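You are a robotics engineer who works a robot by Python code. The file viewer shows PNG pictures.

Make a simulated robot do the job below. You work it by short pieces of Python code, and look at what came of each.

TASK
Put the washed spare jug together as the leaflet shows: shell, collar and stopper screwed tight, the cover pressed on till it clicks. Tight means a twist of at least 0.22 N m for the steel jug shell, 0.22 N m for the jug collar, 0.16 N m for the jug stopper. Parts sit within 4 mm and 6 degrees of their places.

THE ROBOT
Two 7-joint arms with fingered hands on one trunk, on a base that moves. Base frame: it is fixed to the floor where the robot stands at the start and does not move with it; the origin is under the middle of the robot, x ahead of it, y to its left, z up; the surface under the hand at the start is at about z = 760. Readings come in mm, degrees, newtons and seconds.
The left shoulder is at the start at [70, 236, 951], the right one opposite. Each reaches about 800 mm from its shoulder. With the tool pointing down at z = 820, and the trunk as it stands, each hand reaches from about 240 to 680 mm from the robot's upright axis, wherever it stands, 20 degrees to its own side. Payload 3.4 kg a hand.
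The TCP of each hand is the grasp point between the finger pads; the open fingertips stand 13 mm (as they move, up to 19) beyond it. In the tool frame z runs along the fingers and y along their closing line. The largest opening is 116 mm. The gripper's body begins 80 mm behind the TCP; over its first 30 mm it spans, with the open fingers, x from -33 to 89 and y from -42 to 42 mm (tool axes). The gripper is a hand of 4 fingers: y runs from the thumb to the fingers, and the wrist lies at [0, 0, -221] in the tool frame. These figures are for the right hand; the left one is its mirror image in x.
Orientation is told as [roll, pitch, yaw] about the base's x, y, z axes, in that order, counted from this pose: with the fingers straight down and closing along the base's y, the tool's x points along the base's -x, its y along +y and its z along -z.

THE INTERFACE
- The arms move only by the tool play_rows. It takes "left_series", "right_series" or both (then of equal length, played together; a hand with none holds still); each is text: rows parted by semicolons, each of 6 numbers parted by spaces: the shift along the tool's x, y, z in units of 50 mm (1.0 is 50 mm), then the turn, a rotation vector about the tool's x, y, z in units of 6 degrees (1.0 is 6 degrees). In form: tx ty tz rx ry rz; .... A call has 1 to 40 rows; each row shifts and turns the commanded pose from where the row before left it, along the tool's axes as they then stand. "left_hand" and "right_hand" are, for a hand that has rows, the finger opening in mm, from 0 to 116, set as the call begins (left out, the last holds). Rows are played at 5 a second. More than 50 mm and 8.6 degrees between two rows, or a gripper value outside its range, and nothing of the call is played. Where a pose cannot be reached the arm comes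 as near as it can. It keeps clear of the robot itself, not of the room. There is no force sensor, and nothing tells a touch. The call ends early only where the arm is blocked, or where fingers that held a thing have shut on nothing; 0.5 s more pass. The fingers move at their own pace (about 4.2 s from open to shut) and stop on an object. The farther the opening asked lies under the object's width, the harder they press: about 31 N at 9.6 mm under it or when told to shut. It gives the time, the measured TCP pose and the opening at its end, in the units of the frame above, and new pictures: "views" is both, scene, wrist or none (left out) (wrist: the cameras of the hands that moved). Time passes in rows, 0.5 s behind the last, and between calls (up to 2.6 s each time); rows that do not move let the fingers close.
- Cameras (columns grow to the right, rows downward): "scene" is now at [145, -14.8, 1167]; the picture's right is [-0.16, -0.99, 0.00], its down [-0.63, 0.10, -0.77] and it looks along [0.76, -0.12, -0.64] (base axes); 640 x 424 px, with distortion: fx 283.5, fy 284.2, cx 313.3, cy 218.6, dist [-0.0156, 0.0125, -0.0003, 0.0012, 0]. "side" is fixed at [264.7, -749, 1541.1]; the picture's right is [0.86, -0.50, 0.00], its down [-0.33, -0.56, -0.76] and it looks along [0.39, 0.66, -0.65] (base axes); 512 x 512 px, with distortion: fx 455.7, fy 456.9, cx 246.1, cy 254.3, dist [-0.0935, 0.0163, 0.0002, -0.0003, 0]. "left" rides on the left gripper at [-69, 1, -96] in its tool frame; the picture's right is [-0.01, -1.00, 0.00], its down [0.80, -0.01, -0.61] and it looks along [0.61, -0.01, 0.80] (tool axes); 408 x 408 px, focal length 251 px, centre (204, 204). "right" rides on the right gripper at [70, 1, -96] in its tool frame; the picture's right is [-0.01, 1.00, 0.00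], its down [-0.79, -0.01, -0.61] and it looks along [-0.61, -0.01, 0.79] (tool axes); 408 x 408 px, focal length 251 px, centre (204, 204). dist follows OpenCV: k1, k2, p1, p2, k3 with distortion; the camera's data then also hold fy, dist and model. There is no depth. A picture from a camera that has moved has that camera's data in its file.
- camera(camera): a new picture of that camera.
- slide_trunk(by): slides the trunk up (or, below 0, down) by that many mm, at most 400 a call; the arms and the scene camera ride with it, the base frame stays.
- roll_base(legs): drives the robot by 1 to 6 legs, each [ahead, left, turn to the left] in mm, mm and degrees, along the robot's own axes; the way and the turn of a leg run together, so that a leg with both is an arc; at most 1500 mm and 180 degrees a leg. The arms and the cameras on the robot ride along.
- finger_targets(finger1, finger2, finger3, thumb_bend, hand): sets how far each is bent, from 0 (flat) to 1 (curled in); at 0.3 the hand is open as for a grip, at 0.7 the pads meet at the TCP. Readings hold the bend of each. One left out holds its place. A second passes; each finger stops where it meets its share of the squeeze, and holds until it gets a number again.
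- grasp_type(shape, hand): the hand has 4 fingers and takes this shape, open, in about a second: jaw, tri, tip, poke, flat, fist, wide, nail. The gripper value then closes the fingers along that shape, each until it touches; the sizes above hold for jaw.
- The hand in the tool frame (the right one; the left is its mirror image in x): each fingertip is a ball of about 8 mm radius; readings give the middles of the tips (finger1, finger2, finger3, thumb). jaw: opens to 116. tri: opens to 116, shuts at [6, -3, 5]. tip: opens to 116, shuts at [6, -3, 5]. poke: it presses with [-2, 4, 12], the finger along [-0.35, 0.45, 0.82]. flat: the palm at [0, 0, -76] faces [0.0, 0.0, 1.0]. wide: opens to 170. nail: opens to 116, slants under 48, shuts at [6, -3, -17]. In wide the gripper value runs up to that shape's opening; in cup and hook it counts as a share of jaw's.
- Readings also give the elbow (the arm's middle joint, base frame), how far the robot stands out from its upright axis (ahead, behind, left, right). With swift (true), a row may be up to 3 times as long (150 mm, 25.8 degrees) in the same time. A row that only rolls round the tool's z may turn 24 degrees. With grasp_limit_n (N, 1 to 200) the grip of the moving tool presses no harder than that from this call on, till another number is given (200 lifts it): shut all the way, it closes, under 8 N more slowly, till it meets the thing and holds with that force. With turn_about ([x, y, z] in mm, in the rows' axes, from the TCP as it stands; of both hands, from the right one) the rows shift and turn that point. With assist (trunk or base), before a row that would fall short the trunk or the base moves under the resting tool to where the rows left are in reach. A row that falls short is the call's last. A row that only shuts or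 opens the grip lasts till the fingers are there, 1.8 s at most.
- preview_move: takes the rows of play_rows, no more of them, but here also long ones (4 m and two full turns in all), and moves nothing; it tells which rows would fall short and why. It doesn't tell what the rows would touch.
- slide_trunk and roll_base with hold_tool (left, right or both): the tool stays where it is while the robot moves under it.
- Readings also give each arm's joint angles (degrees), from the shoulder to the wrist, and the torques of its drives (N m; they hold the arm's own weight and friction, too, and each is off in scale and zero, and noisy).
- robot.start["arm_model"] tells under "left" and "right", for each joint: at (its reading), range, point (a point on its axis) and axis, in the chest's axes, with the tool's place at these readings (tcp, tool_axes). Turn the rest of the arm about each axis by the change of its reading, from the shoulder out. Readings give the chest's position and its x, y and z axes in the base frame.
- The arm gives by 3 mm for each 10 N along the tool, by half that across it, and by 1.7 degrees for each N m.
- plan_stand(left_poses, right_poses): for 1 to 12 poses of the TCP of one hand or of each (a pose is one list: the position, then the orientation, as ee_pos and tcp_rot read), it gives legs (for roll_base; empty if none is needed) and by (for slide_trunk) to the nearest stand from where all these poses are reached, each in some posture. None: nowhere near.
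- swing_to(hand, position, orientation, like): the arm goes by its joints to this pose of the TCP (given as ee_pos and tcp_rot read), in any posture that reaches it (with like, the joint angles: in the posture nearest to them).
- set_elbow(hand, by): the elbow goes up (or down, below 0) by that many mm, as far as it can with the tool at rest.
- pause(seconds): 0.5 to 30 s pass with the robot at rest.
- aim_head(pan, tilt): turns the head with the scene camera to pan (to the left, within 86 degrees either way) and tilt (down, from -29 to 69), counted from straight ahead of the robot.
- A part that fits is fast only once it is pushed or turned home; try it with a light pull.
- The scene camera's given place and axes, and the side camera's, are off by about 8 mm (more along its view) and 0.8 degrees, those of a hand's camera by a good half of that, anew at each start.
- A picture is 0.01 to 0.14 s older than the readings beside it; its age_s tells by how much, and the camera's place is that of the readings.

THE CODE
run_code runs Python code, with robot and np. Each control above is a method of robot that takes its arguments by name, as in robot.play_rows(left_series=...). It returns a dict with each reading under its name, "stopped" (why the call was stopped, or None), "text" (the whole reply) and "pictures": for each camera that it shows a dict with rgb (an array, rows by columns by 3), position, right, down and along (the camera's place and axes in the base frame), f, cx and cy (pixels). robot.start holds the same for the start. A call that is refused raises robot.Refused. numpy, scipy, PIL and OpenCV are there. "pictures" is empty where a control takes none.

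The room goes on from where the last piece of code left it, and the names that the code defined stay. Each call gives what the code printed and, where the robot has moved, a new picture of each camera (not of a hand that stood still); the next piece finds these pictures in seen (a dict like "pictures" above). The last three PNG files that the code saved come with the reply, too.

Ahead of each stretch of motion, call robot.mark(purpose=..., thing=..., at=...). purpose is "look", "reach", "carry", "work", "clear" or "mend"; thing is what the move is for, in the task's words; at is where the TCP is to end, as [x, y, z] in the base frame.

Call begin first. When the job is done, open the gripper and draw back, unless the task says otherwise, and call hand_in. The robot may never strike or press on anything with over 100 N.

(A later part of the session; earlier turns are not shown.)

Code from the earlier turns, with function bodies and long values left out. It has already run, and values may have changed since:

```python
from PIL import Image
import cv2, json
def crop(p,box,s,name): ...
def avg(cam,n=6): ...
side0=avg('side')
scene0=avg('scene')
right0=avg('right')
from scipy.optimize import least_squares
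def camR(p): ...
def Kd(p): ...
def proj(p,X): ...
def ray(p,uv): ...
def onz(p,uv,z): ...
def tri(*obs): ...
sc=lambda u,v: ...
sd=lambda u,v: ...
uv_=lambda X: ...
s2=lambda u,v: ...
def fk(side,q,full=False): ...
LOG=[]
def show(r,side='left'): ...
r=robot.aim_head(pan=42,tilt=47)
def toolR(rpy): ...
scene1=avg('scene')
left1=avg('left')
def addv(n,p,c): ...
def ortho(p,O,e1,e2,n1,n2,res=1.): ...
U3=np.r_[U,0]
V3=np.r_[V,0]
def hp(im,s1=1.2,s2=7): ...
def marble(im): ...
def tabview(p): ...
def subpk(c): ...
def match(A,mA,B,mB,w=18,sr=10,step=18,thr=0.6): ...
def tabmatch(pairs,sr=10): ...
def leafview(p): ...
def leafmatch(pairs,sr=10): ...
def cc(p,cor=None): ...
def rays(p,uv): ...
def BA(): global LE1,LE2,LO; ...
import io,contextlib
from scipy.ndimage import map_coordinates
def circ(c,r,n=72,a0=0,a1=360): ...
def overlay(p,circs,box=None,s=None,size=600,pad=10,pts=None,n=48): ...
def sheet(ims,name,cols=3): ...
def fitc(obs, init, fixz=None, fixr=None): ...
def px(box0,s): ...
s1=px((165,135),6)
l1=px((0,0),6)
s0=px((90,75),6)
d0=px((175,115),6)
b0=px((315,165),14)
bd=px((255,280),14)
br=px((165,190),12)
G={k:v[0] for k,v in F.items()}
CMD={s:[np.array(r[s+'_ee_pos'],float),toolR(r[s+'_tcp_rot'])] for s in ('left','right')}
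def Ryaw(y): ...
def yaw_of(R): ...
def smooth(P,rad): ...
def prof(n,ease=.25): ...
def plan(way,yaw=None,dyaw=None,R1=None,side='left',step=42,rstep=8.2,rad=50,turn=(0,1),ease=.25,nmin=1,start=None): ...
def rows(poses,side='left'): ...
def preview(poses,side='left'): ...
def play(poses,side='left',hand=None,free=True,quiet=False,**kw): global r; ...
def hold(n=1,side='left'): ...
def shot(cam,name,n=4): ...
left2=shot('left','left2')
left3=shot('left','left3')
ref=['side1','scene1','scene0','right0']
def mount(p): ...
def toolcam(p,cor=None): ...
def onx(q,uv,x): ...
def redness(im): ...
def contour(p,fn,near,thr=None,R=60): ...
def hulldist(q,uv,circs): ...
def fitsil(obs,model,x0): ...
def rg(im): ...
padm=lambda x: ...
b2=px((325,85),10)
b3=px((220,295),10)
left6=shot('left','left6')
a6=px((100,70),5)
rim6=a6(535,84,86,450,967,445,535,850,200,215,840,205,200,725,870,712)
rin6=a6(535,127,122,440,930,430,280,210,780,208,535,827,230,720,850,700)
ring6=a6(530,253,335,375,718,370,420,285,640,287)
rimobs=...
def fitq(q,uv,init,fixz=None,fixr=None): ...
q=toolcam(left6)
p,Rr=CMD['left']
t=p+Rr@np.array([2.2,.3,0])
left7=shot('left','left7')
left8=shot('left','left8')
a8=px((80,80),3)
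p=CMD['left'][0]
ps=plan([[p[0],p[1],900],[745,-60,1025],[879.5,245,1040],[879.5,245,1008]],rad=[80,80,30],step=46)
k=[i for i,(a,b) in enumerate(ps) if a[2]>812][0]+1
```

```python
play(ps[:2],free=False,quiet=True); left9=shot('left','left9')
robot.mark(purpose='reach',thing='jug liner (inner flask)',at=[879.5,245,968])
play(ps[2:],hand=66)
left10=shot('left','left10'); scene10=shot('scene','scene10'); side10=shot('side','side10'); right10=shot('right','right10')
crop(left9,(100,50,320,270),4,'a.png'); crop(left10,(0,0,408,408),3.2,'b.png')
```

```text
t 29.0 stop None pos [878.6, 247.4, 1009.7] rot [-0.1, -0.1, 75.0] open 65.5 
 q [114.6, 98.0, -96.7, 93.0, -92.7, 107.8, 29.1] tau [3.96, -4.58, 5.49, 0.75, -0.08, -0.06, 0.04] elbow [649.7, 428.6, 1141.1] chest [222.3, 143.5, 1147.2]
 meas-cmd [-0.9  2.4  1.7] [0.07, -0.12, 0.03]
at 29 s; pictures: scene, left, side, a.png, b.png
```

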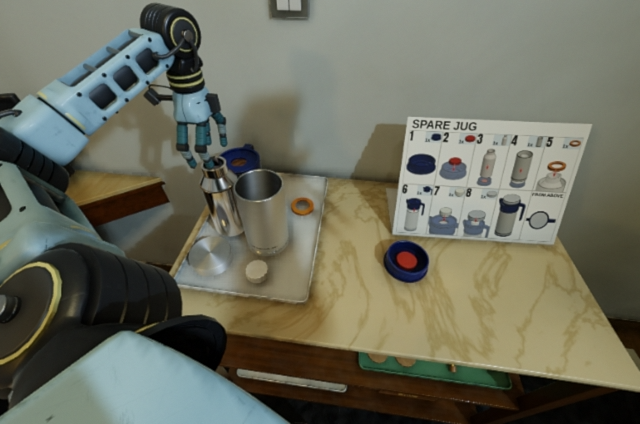

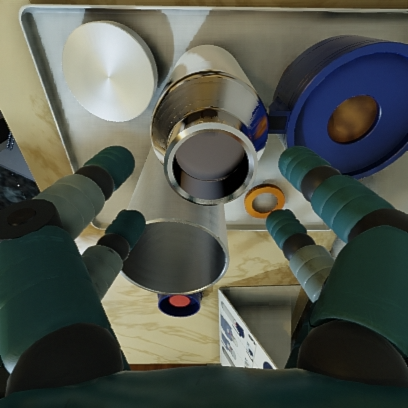

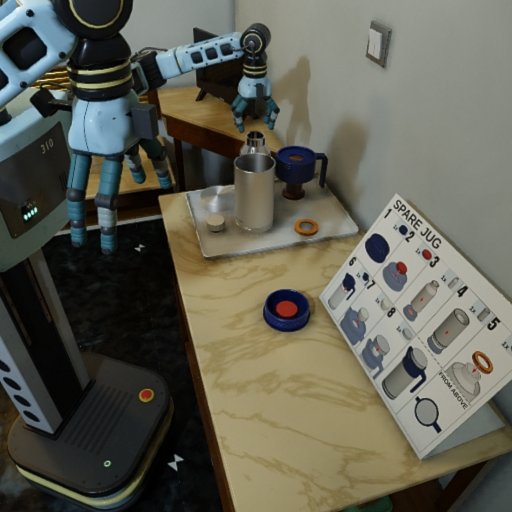

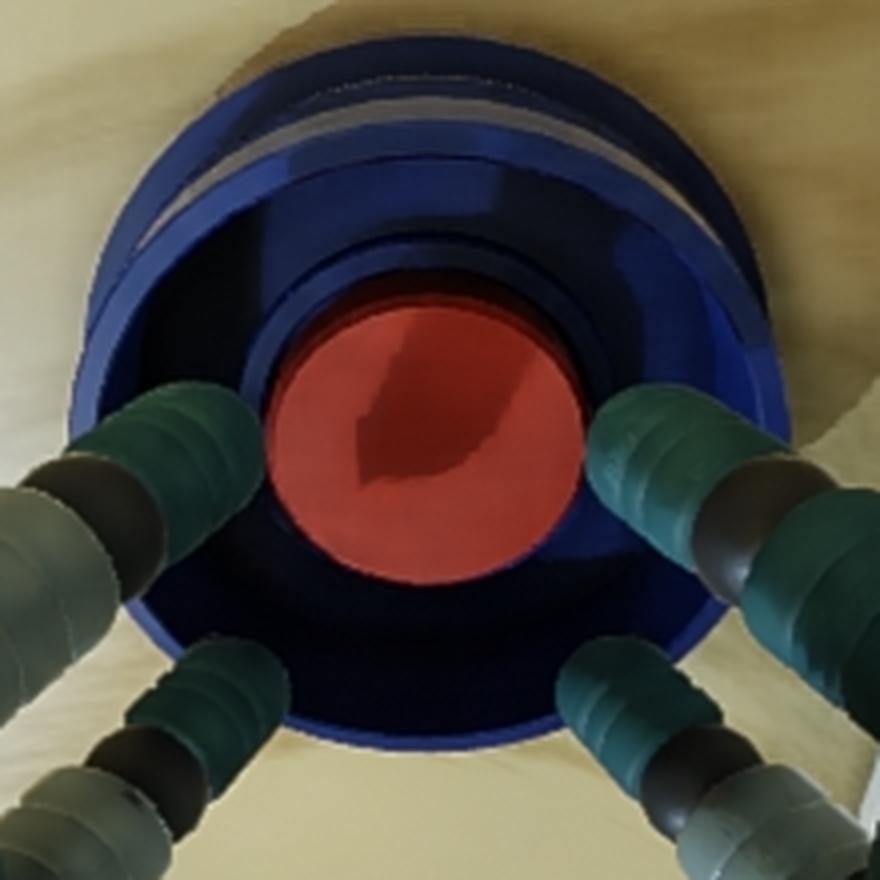

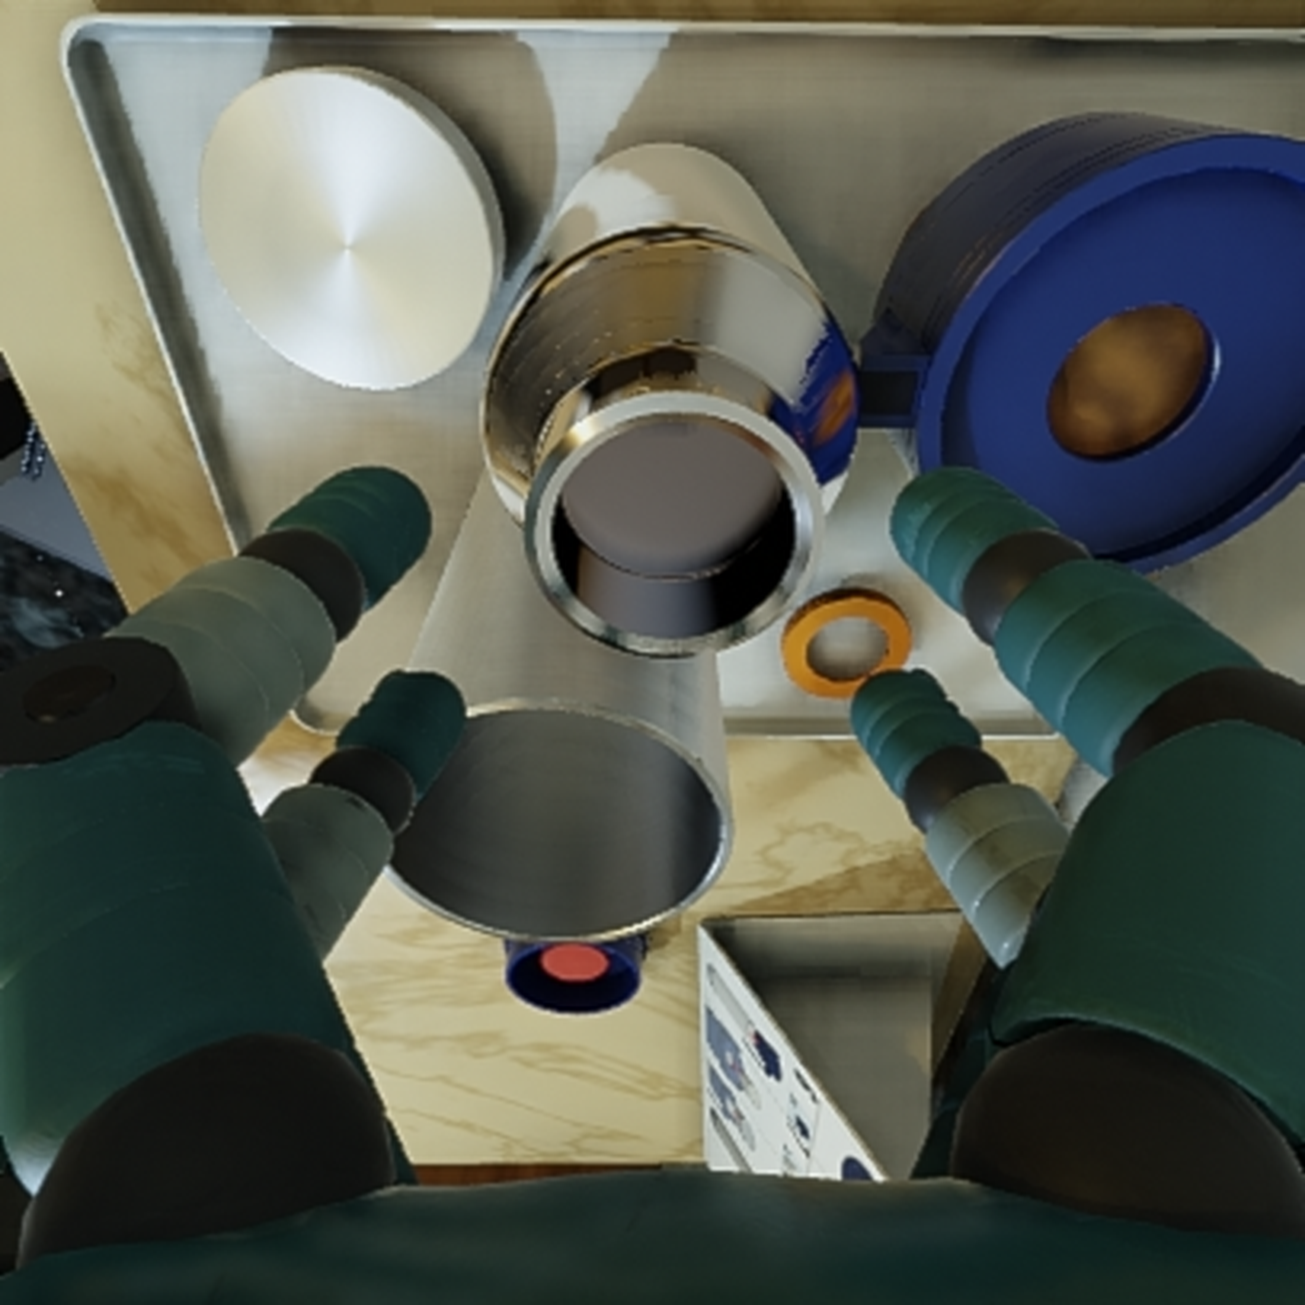

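```python
with contextlib.redirect_stdout(io.StringIO()):
    tabmatch([(a,b) for a in ref+['right1','left6'] for b in ('left10','left9','scene10')],sr=4)
    leafmatch([('scene10',a) for a in ('side1','scene1','right1')],sr=4)
BA()
a10=px((0,0),3.2)
OB={}
OB['cover']=[(scene1,s1(143,735,290,613,393,690,245,815)),(left1,l1(272,600,375,502,552,660,460,768)),(side0,d0(152,485,255,423)),(left10,a10(199,195,315,67,493,265,378,389,260,335,430,125))]
OB['shell']=[(scene1,s1(412,322,580,210,712,295,545,414,455,250,665,372)),(left1,l1(428,320,275,503,100,438,330,105,380,458)),(scene0,s0(468,236,630,166,764,198,580,268)),(side0,d0(353,287,480,227,607,287,480,349)),(left10,a10(545,699,733,830,560,944,386,873,680,740,690,905,450,920))]
OB['liner']=[(scene1,s1(219,188,300,136,368,175,285,223)),(scene0,s0(296,132,375,97,437,110,360,142)),(side0,d0(424,123,484,94,543,121,484,150)),(left10,a10(524,525,672,391,823,525,675,658,570,430,780,430,570,618,780,618))]
OB['ring']=[(scene1,s1(757,432,826,379,891,428,822,476)),(scene0,s0(893,503,965,465,1031,492,960,530)),(side0,d0(715,666,787,621,860,666,787,707)),(left10,a10(782,652,856,596,913,640,835,698))]
OB['collar']=[(scene1,s1(330,128,440,82,567,150,530,100)),(side0,d0(608,243,726,186,843,243,726,298)),(left10,a10(917,420,1240,135,1150,571,1300,480,1000,255,1100,172))]
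for k in OB:
    G[k],e=fitc(OB[k],G[k]); print(k,G[k],e)
print('shell in',fitq(cc(left10),a10(545,709,722,830,560,936,393,865,675,750,685,897),G['shell'],fixz=G['shell'][2]),fitq(cc(left10),OB['shell'][-1][1],G['shell'],fixz=G['shell'][2]))
print('collar in',fitq(cc(left10),a10(940,420,1235,168,1140,558,1010,272,1100,200),G['collar'],fixz=G['collar'][2]),fitq(cc(left10),OB['collar'][-1][1],G['collar'],fixz=G['collar'][2]))
print('collar hole',fitc([(left10,a10(1047,410,1175,302,1215,355,1095,462)),(scene1,s1(398,175,450,145,492,165,435,197)),(side0,d0(683,258,726,238,770,258,726,277))],[1000,214,890,21]))
print('ring in',fitq(cc(left10),a10(805,650,853,613,889,643,840,682),G['ring'],fixz=G['ring'][2]))
print('spout',[onz(cc(left10),u,897) for u in a10(862,358,925,360,860,425,915,425)], 'handle',tri((cc(side0),d0(880,437)[0]),(cc(scene1),s1(505,70)[0])), onz(cc(side0),d0(895,235)[0],893),onz(cc(scene1),s1(505,63)[0],893))
q=toolcam(left10)
for z in (31,33,35): print(fitq(q,OB['liner'][-1][1],[0,0,33,27],fixz=z),fitq(q,a10(551,525,672,415,796,525,675,638),[0,0,33,27],fixz=z))
for z in (78,82,86): print(fitq(q,a10(480,410,672,224,861,410,530,290,815,290),[0,0,80,42],fixz=z))
print('cover c',tri((cc(left10),a10(347,250)[0]),(cc(left1),l1(416,639)[0]),(cc(scene1),s1(270,711)[0]),(cc(side0),d0(253,479)[0]),(cc(scene0),s0(345,677)[0])))
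```

```text
side [0.58, 1.79, 4.01, 0.2, -0.24, -0.12] +- [1.16, 1.71, 1.81, 0.02, 0.06, 0.05]
scene [4.1, 1.15, -5.64, -0.1, -0.19, 0.11] +- [0.63, 1.63, 1.58, 0.05, 0.07, 0.06]
left [-0.57, -3.65, -3.99, 0.55, 0.07, -0.39] +- [0.63, 1.35, 1.74, 0.05, 0.06, 0.07]
right [-0.78, -0.55, -5.77, 0.33, -0.04, 0.28] +- [0.73, 1.4, 1.82, 0.06, 0.08, 0.08]
zt 759.56 2.13 rms 0.262
  left1 [-0.14, -0.0, 0.08, 0.01, 0.03, 0.01]
  left10 [-0.14, 0.05, 0.14, 0.06, 0.0, -0.0]
  left2 [-0.18, -0.12, 0.42, 0.01, 0.03, 0.01]
  left3 [0.2, 0.18, -0.3, -0.02, 0.03, -0.03]
  left6 [-0.41, -0.26, 0.34, -0.07, 0.03, -0.01]
  left9 [0.66, 0.06, -0.73, 0.07, -0.12, 0.0]
  right0 [-0.29, -0.05, -0.67, -0.03, 0.03, -0.01]
  right1 [0.27, 0.04, 0.59, 0.05, -0.03, 0.02]
  scene0 [-0.24, -0.24, -0.08, 0.02, -0.01, -0.0]
  scene1 [0.18, 0.46, 0.02, 0.0, 0.01, 0.02]
  scene10 [0.03, 0.26, 0.2, 0.02, -0.0, 0.02]
  scene_a [0.07, -0.45, -0.16, 0.03, 0.03, -0.03]
cover [776.7 288.  792.2  50.7] 0.4
shell [820.  146.5 954.7  53.8] 0.59
liner [881.1 245.1 975.5  27.8] 0.59
ring [929.3  45.7 774.3  33.8] 0.36
collar [1001.9  211.6  898.    58.3] 0.3
shell in (array([820. , 147.2, 954.7,  49.9]), 0.21) (array([819.6, 146.9, 954.7,  53.6]), 0.3)
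collar in (array([1001.6,  211.8,  898. ,   52.4]), 0.21) (array([1002. ,  211.6,  898. ,   58.4]), 0.22)
collar hole (array([1003.1,  210.5,  888.3,   21.7]), 0.4)
ring in (array([929. ,  46.8, 774.3,  22.1]), 0.32)
spout [array([931.6, 240.5, 897. ]), array([947.3, 235.8, 897. ]), array([929.2, 222.7, 897. ]), array([943.7, 218.8, 897. ])] handle (array([1098.6,  177.6,  825.5]), [46.2, 46.2]) [1083.7  181.8  893. ] [1081.6  183.3  893. ]
(array([-1.4, -2.6, 31. , 27.2]), 0.22) (array([-1.8, -2.5, 31. , 22.5]), 0.24)
(array([-0.2, -2.7, 33. , 27.6]), 0.22) (array([-0.7, -2.5, 33. , 22.8]), 0.24)
(array([ 0.9, -2.7, 35. , 28. ]), 0.23) (array([ 0.5, -2.6, 35. , 23.2]), 0.25)
(array([-1.4, -2.9, 78. , 43. ]), 0.17)
(array([ 0.3, -3. , 82. , 44. ]), 0.17)
(array([ 2. , -3.1, 86. , 44.9]), 0.18)
cover c (array([775.8, 287.5, 791.8]), [0.6, 1.6, 0.7, 0.6, 0.4])
at 29 s; pictures: none, as the robot has not moved
```

```python
p,Rr=CMD['left']; t=p+Rr@np.array([0.1,-2.7,0])
play(plan([t-[0,0,12],t-[0,0,41]],step=16,rad=8))
left11=shot('left','left11')
play(hold(3),hand=0,grasp_limit_n=18,free=False); print(r['left_fingertips'])
left12=shot('left','left12')
sheet([Image.fromarray(p['rgb']).crop((80,60,330,310)).resize((750,750),Image.BICUBIC) for p in (left11,left12)],'a.png')
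```

```text
t 31.3 stop None pos [881.3, 244.5, 968.0] rot [-0.1, -0.2, 75.1] open 65.5 
 q [110.3, 99.4, -100.0, 94.2, -92.7, 100.2, 29.2] tau [4.05, -4.01, 5.87, 0.63, 0.01, -0.05, 0.04] elbow [643.7, 432.0, 1139.4] chest [222.3, 143.5, 1147.2]
 meas-cmd [-0.5 -0.5  0.4] [0.17, -0.15, 0.12]
t 33.4 stop None pos [881.1, 244.7, 967.5] rot [0.0, -0.1, 75.1] open 39.2 
 q [110.3, 99.4, -100.0, 94.2, -92.7, 100.2, 29.3] tau [4.86, -4.41, 6.37, 0.79, -0.08, -0.02, 0.02] elbow [643.7, 432.0, 1139.4] chest [222.6, 143.5, 1147.2]
 meas-cmd [-0.5 -0.2 -0.2] [0.04, 0.03, 0.08]
[[-19.2, 27.5, 5.4], [18.2, 27.1, 3.8], [19.8, -26.2, 4.6], [-19.4, -27.1, 3.4]]
at 33 s; pictures: scene, left, side, a.png
```

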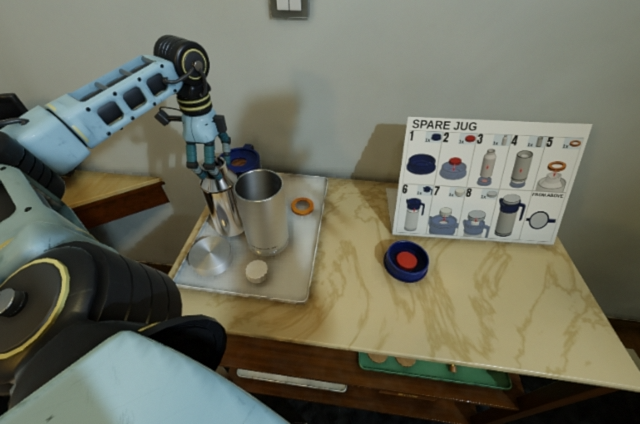

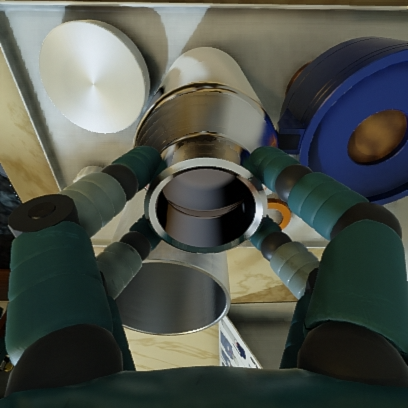

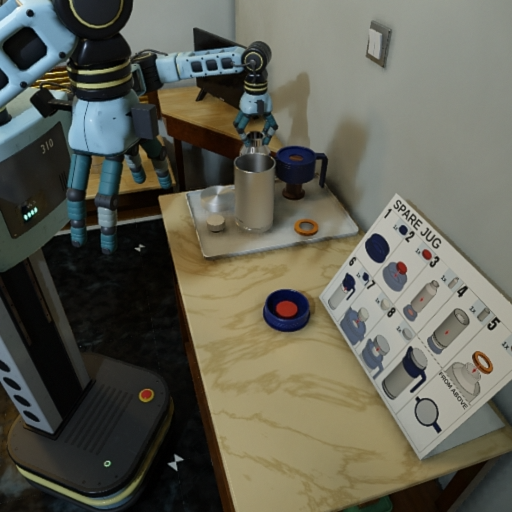

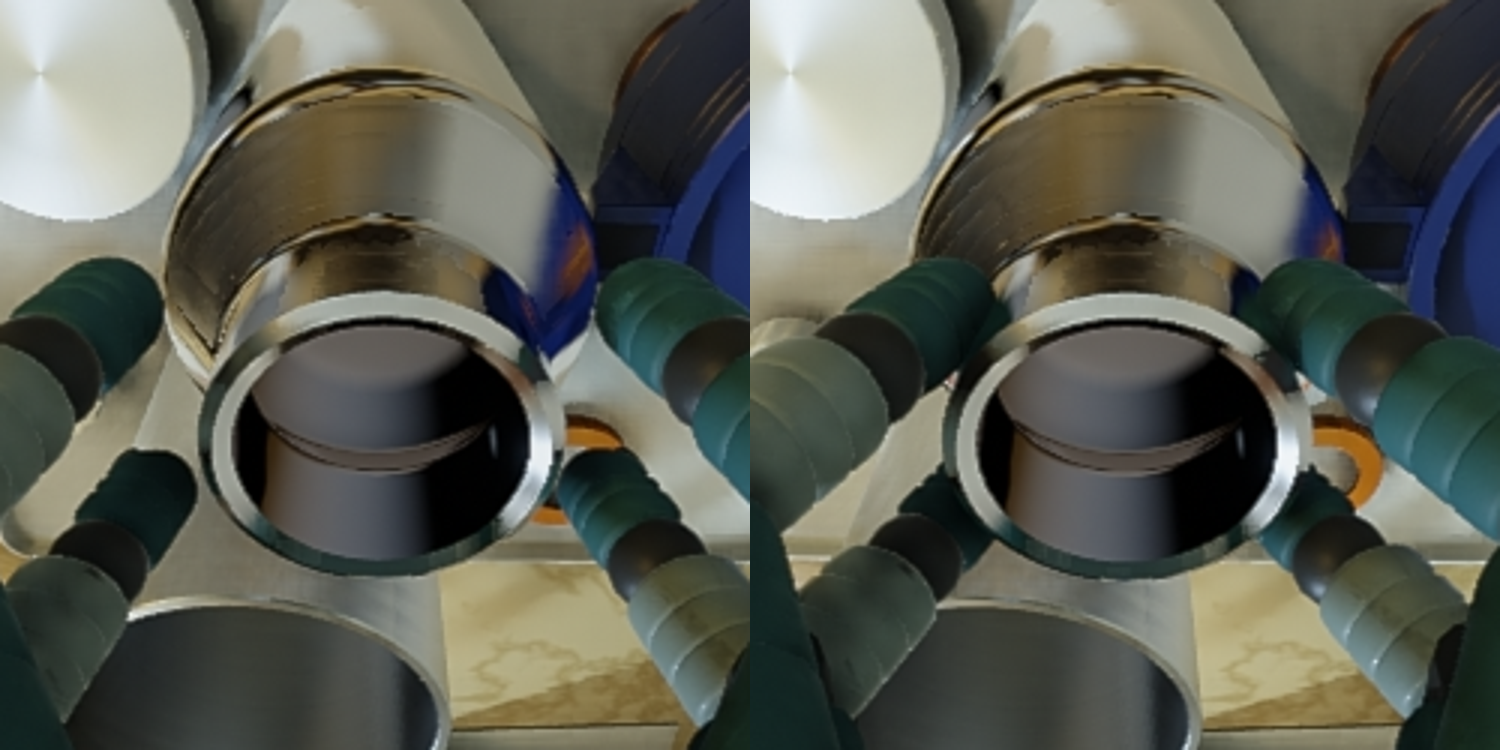

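```python
W=lambda u,v,z:U3*u+V3*v+np.array([0,0,z])
p=CMD['left'][0]; LINERZ=p[2]
ps=plan([[p[0],p[1],1027],W(610,497,1027),W(615,240,1027),[702,-189,1027],[702,-189,1004]],rad=[22,90,100,18],step=36,ease=.3)
pv=robot.preview_move(left_series=rows(ps))['text']; print(len(ps),pv)
print(min(np.linalg.norm(a[:2]-G['shell'][:2]) for a,b in ps)-98)
if 'every row' in pv:
    robot.mark(purpose='carry',thing='jug liner (inner flask)',at=[702,-189,980])
    play(ps); print(r['left_fingertips'])
    left13=shot('left','left13'); scene13=shot('scene','scene13',6); side13=shot('side','side13',6); right13=shot('right','right13',6)
    B=np.array([702.7,-189.8,792.7,49.2]); G['base']=B
    t=CMD['left'][0]; C=[B,[t[0],t[1],t[2]-202,43.5],[t[0],t[1],t[2]-150,43.5]]
    sheet([overlay(p,C,size=700,n=24) for p in (scene13,side13,right13)]+[overlay(left13,C,size=700,box=(130,10,280,160),n=24)],'a.png',2)
```

```text
27 every row is in reach
left fingertips at the last pose, as now bent (base frame): [[679.0, -164.0, 999.0], [670.0, -201.0, 1000.0], [721.0, -214.0, 1000.0], [732.0, -178.0, 1000.0]]
17.501641283367476
t 40.1 stop None pos [700.8, -188.5, 1004.6] rot [-0.1, -0.2, 75.1] open 39.1 
 q [97.1, 27.0, -87.2, 70.1, -86.2, 97.9, 77.9] tau [15.93, 0.49, 6.37, -0.22, -0.03, 0.08, -0.03] elbow [685.9, 116.3, 1181.2] chest [221.8, 139.8, 1151.2]
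 meas-cmd [-1.2  0.5  0.6] [0.17, -0.15, 0.08]
[[-19.2, 27.5, 5.4], [18.2, 27.1, 3.8], [19.8, -26.2, 4.6], [-18.4, -26.0, 4.0]]
at 40 s; pictures: scene, left, side, a.png
```

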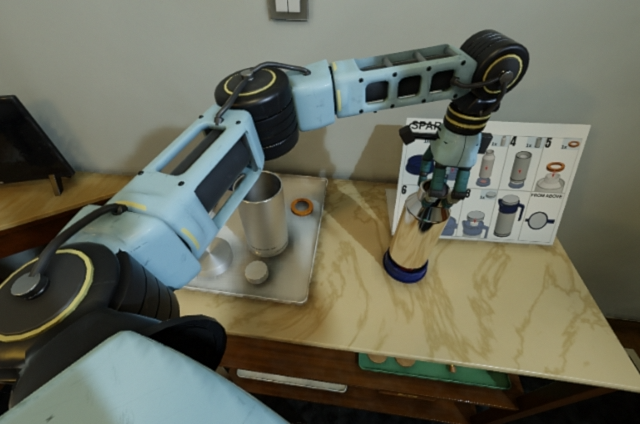

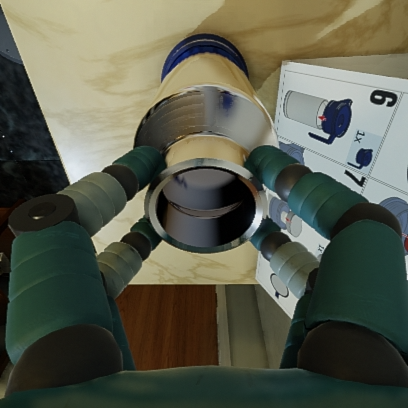

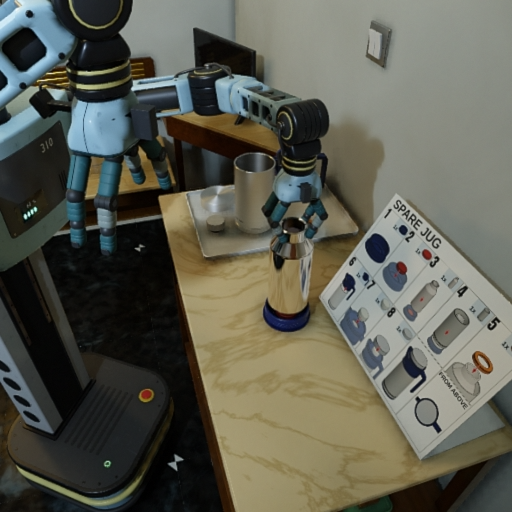

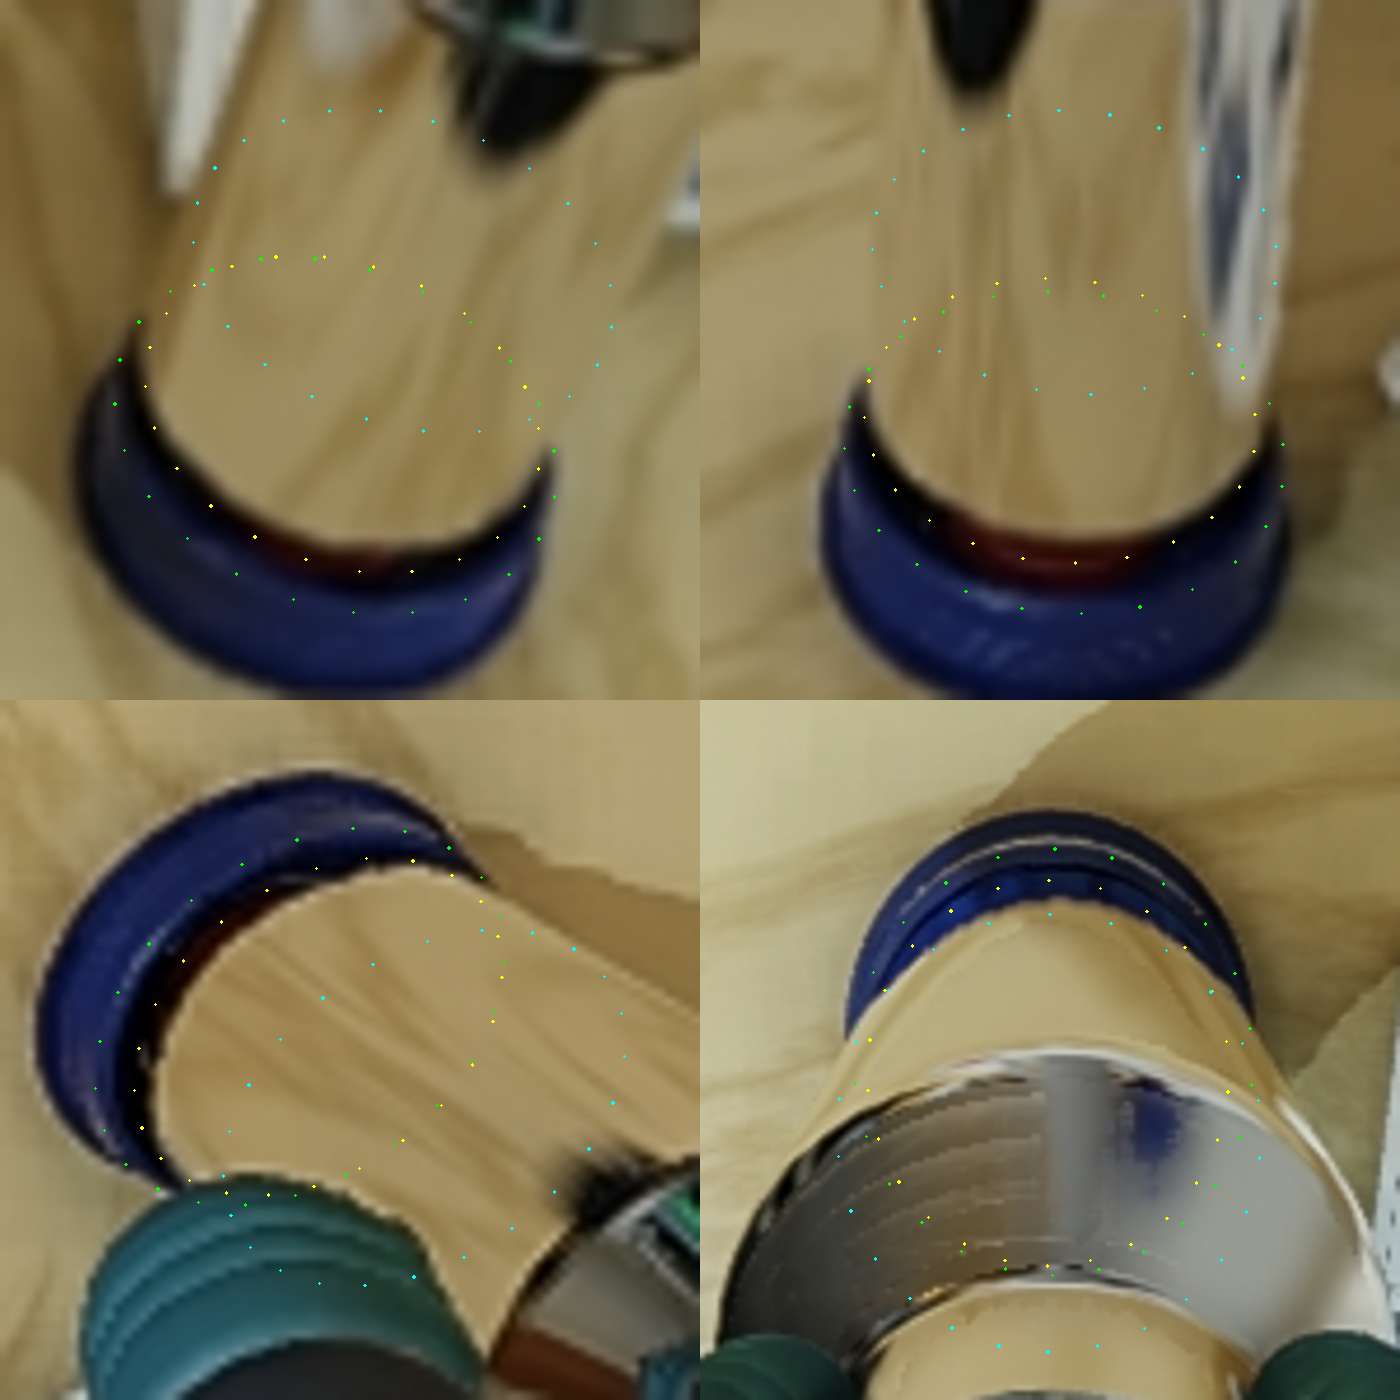

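```python
def snap(p,c,arc='near',sign=0,sr=3.5,half=65,fn=None,n=30):
    q=cc(p); a=np.degrees(np.arctan2(*(q['position'][:2]-c[:2])[::-1]))
    a0,a1={'near':(a-half,a+half),'far':(a+180-half,a+180+half),'all':(0,360)}.get(arc,arc) if isinstance(arc,str) else arc
    uv=proj(q,circ(c[:3],c[3],n,a0,a1)); u2=proj(q,circ(c[:3],c[3],n,a0+.5,a1+.5)); tg=u2-uv
    N=np.c_[tg[:,1],-tg[:,0]]; N/=np.linalg.norm(N,axis=1)[:,None]; N*=np.sign(((uv-proj(q,c[:3]))*N).sum(1))[:,None]
    g=(p['rgb'][...,1].astype(np.float32) if fn is None else fn(p['rgb'])); g=cv2.GaussianBlur(g,(0,0),.6)
    s=np.arange(-sr,sr+.01,.1); out=[]
    for u,nn in zip(uv,N):
        P=u+s[:,None]*nn
        if P.min()<1 or P[:,0].max()>g.shape[1]-2 or P[:,1].max()>g.shape[0]-2: continue
        d=np.gradient(map_coordinates(g,[P[:,1],P[:,0]],order=3)); d=abs(d) if sign==0 else d*sign; k=d.argmax()
        if 0<k<len(s)-1 and d[k]>.4: out.append(P[k])
    return np.array(out).reshape(-1,2)
def snapfit(views,c,fixz=None,fixr=None,**kw):
    c=np.array(c,float)
    for it in range(2):
        ob=[(p,snap(p,c,**kw)) for p in views]; ob=[o for o in ob if len(o[1])]
        c,e=fitc(ob,c,fixz=fixz,fixr=fixr)
    return c,e
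vs=(scene13,side13,right13,left13)
lb=snapfit(vs,[702,-189,808,42],sign=-1,half=55); fb=snapfit(vs,[702.7,-189.8,762,52],sign=1,half=55)
print(lb,fb)
print(snapfit((scene10,side10,right10,left9),[702.7,-189.8,762,52],sign=1,half=55))
```

```text
(array([ 703. , -188.6,  805. ,   40.6]), 0.52) (array([ 702.4, -189.7,  763.8,   54.5]), 0.16)
(array([ 702. , -190.3,  764. ,   54.7]), 0.19)
at 40 s; pictures: none, as the robot has not moved
```

```python
p=CMD['left'][0]; t=p+[-.6,-1.0,0]
play(plan([[t[0],t[1],1000],[t[0],t[1],979.3]],step=6,rad=3),free=False); print(r['left_fingertips'])
left14=shot('left','left14'); scene14=shot('scene','scene14'); side14=shot('side','side14'); right14=shot('right','right14')
C=[B]
sheet([overlay(p,C,size=500,n=12,pad=18) for p in (scene14,side14,right14)],'a.png')
```

```text
t 41.8 stop None pos [700.1, -190.8, 982.1] rot [-0.2, -0.1, 75.1] open 39.3 
 q [95.0, 27.3, -88.0, 71.0, -87.3, 95.5, 78.2] tau [11.51, -0.26, 4.07, 0.23, 0.04, -0.07, 0.03] elbow [687.3, 114.9, 1174.2] chest [221.3, 140.0, 1150.5]
 meas-cmd [-0.9 -1.   2.8] [0.05, -0.22, 0.05]
[[-19.4, 27.3, 3.6], [19.6, 25.1, 4.4], [19.8, -26.2, 4.6], [-19.0, -27.0, 4.2]]
at 42 s; pictures: scene, left, side, a.png
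```

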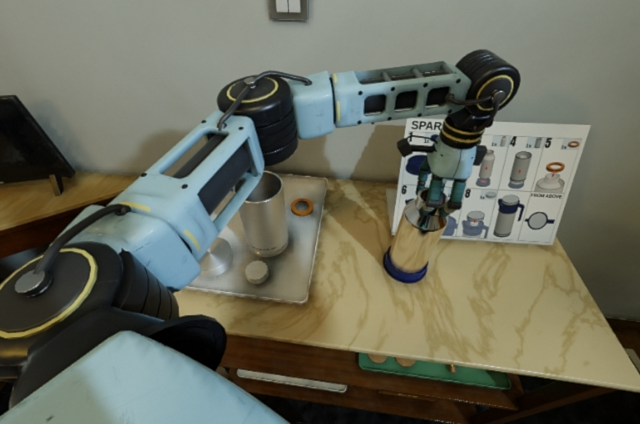

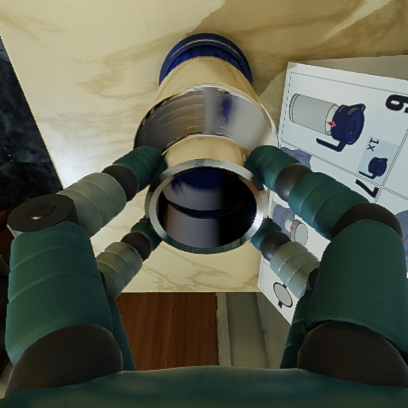

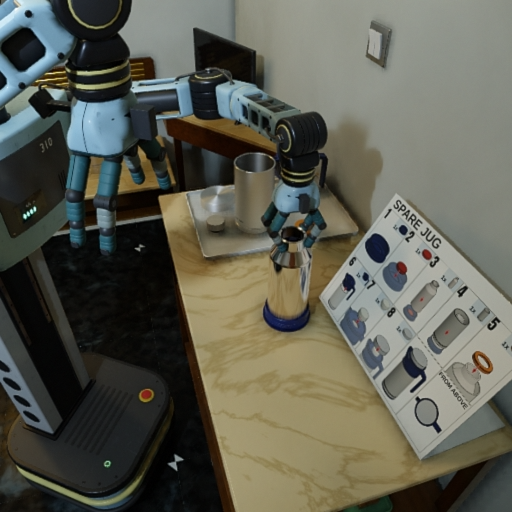

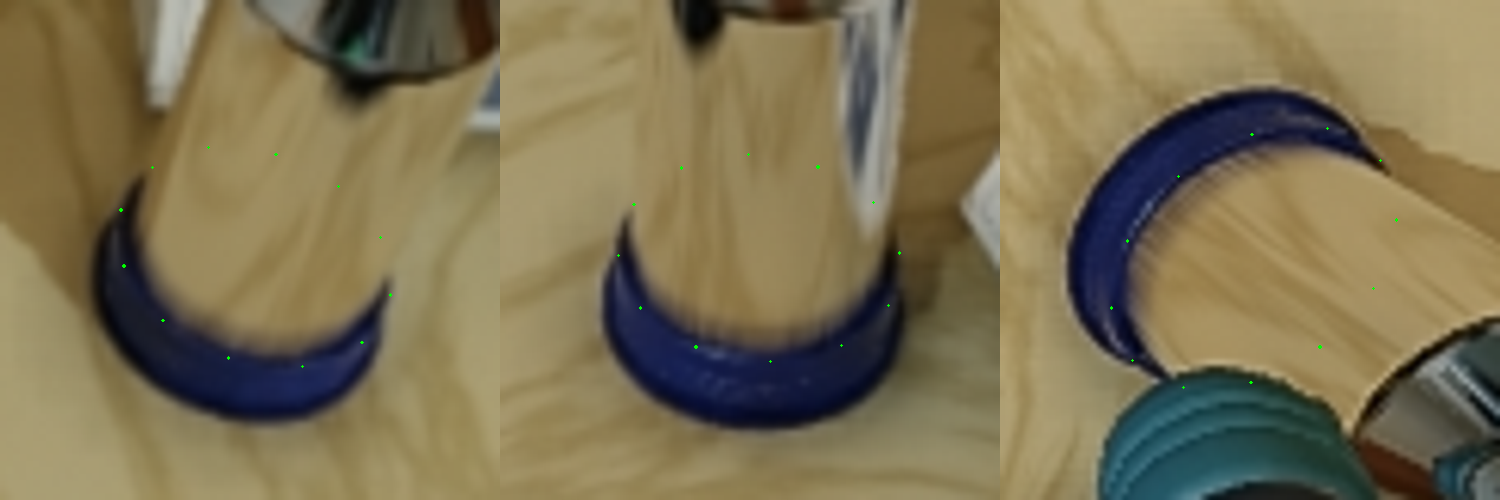

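```python
robot.mark(purpose='clear',thing='jug liner (inner flask)',at=[702,-189,1015])
r=robot.grasp_type(shape='wide',hand='left'); LOG.append(r); show(r); print(r['left_fingertips'],r['left_bend'])
left15=shot('left','left15')
p=CMD['left'][0]
ps=plan([[p[0],p[1],1030],[819.8,146.8,1030],[819.8,146.8,985]],yaw=160,rad=[35,35],turn=(.12,.92),step=45)
preview(ps); print(ps[-1][0])
```

```text
t 42.8 stop None pos [698.9, -190.4, 979.7] rot [-0.1, -0.2, 75.0] open 167.5 
 q [94.7, 27.4, -88.2, 71.3, -87.5, 95.2, 78.5] tau [14.86, 0.33, 5.8, 0.13, 0.01, 0.02, 0.02] elbow [687.4, 114.0, 1170.5] chest [221.9, 139.3, 1151.0]
[[-19.4, 88.9, -9.4], [19.0, 89.1, -9.5], [19.4, -89.9, -8.7], [-19.1, -90.5, -8.9]] [0.04, 0.04, 0.03, 0.01]
17 rows; every row is in reach
left fingertips at the last pose, as now bent (base frame): [[770.0, 68.0, 994.0], [806.0, 56.0, 993.0], [868.0, 224.0, 994.0], [832.0, 237.0, 994.0]]
[819.8 146.8 985. ]
at 43 s; pictures: scene, left, side
```

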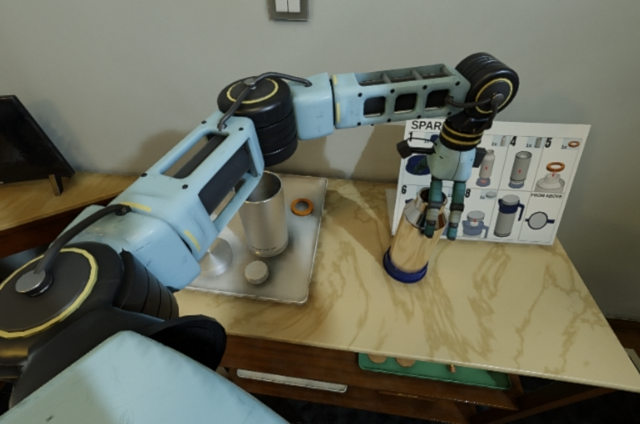

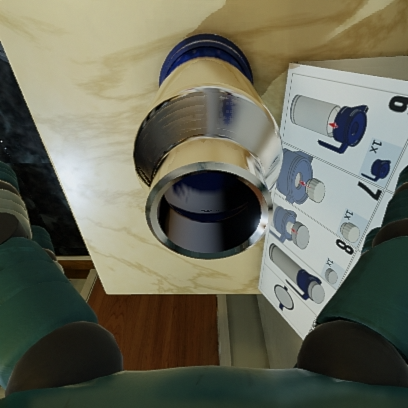

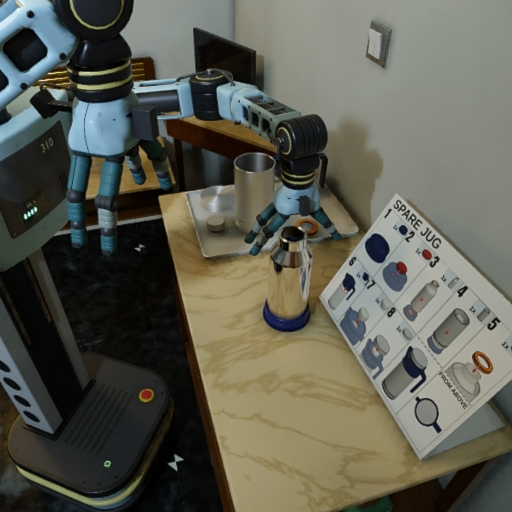

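```python
robot.mark(purpose='reach',thing='steel jug shell',at=[820,147,942])
play(ps,hand=132); print(r['left_fingertips'],r['left_bend'])
left16=shot('left','left16'); scene16=shot('scene','scene16'); side16=shot('side','side16'); right16=shot('right','right16')
crop(left16,(0,0,408,408),3.2,'b.png')
C=[B,[B[0],B[1],990,27.7],[B[0],B[1],942,43.5]]
sheet([overlay(p,C,size=700,n=16) for p in (scene16,side16)],'a.png')
```

```text
t 47.4 stop None pos [818.9, 146.4, 986.2] rot [0.1, 0.1, 160.0] open 129.0 
 q [96.2, 91.9, -86.1, 107.5, -87.1, 99.4, 135.0] tau [5.55, -1.39, 6.17, 0.25, 0.04, 0.0, 0.02] elbow [664.3, 408.8, 1156.0] chest [223.4, 141.8, 1150.6]
 meas-cmd [-0.9 -0.4  1.2] [-0.13, -0.06, -0.0]
[[-19.0, 74.5, 0.6], [18.9, 73.2, 1.2], [18.9, -74.0, 1.1], [-19.2, -73.2, 1.0]] [0.22, 0.22, 0.22, 0.3]
at 47 s; pictures: scene, left, side, b.png, a.png
```

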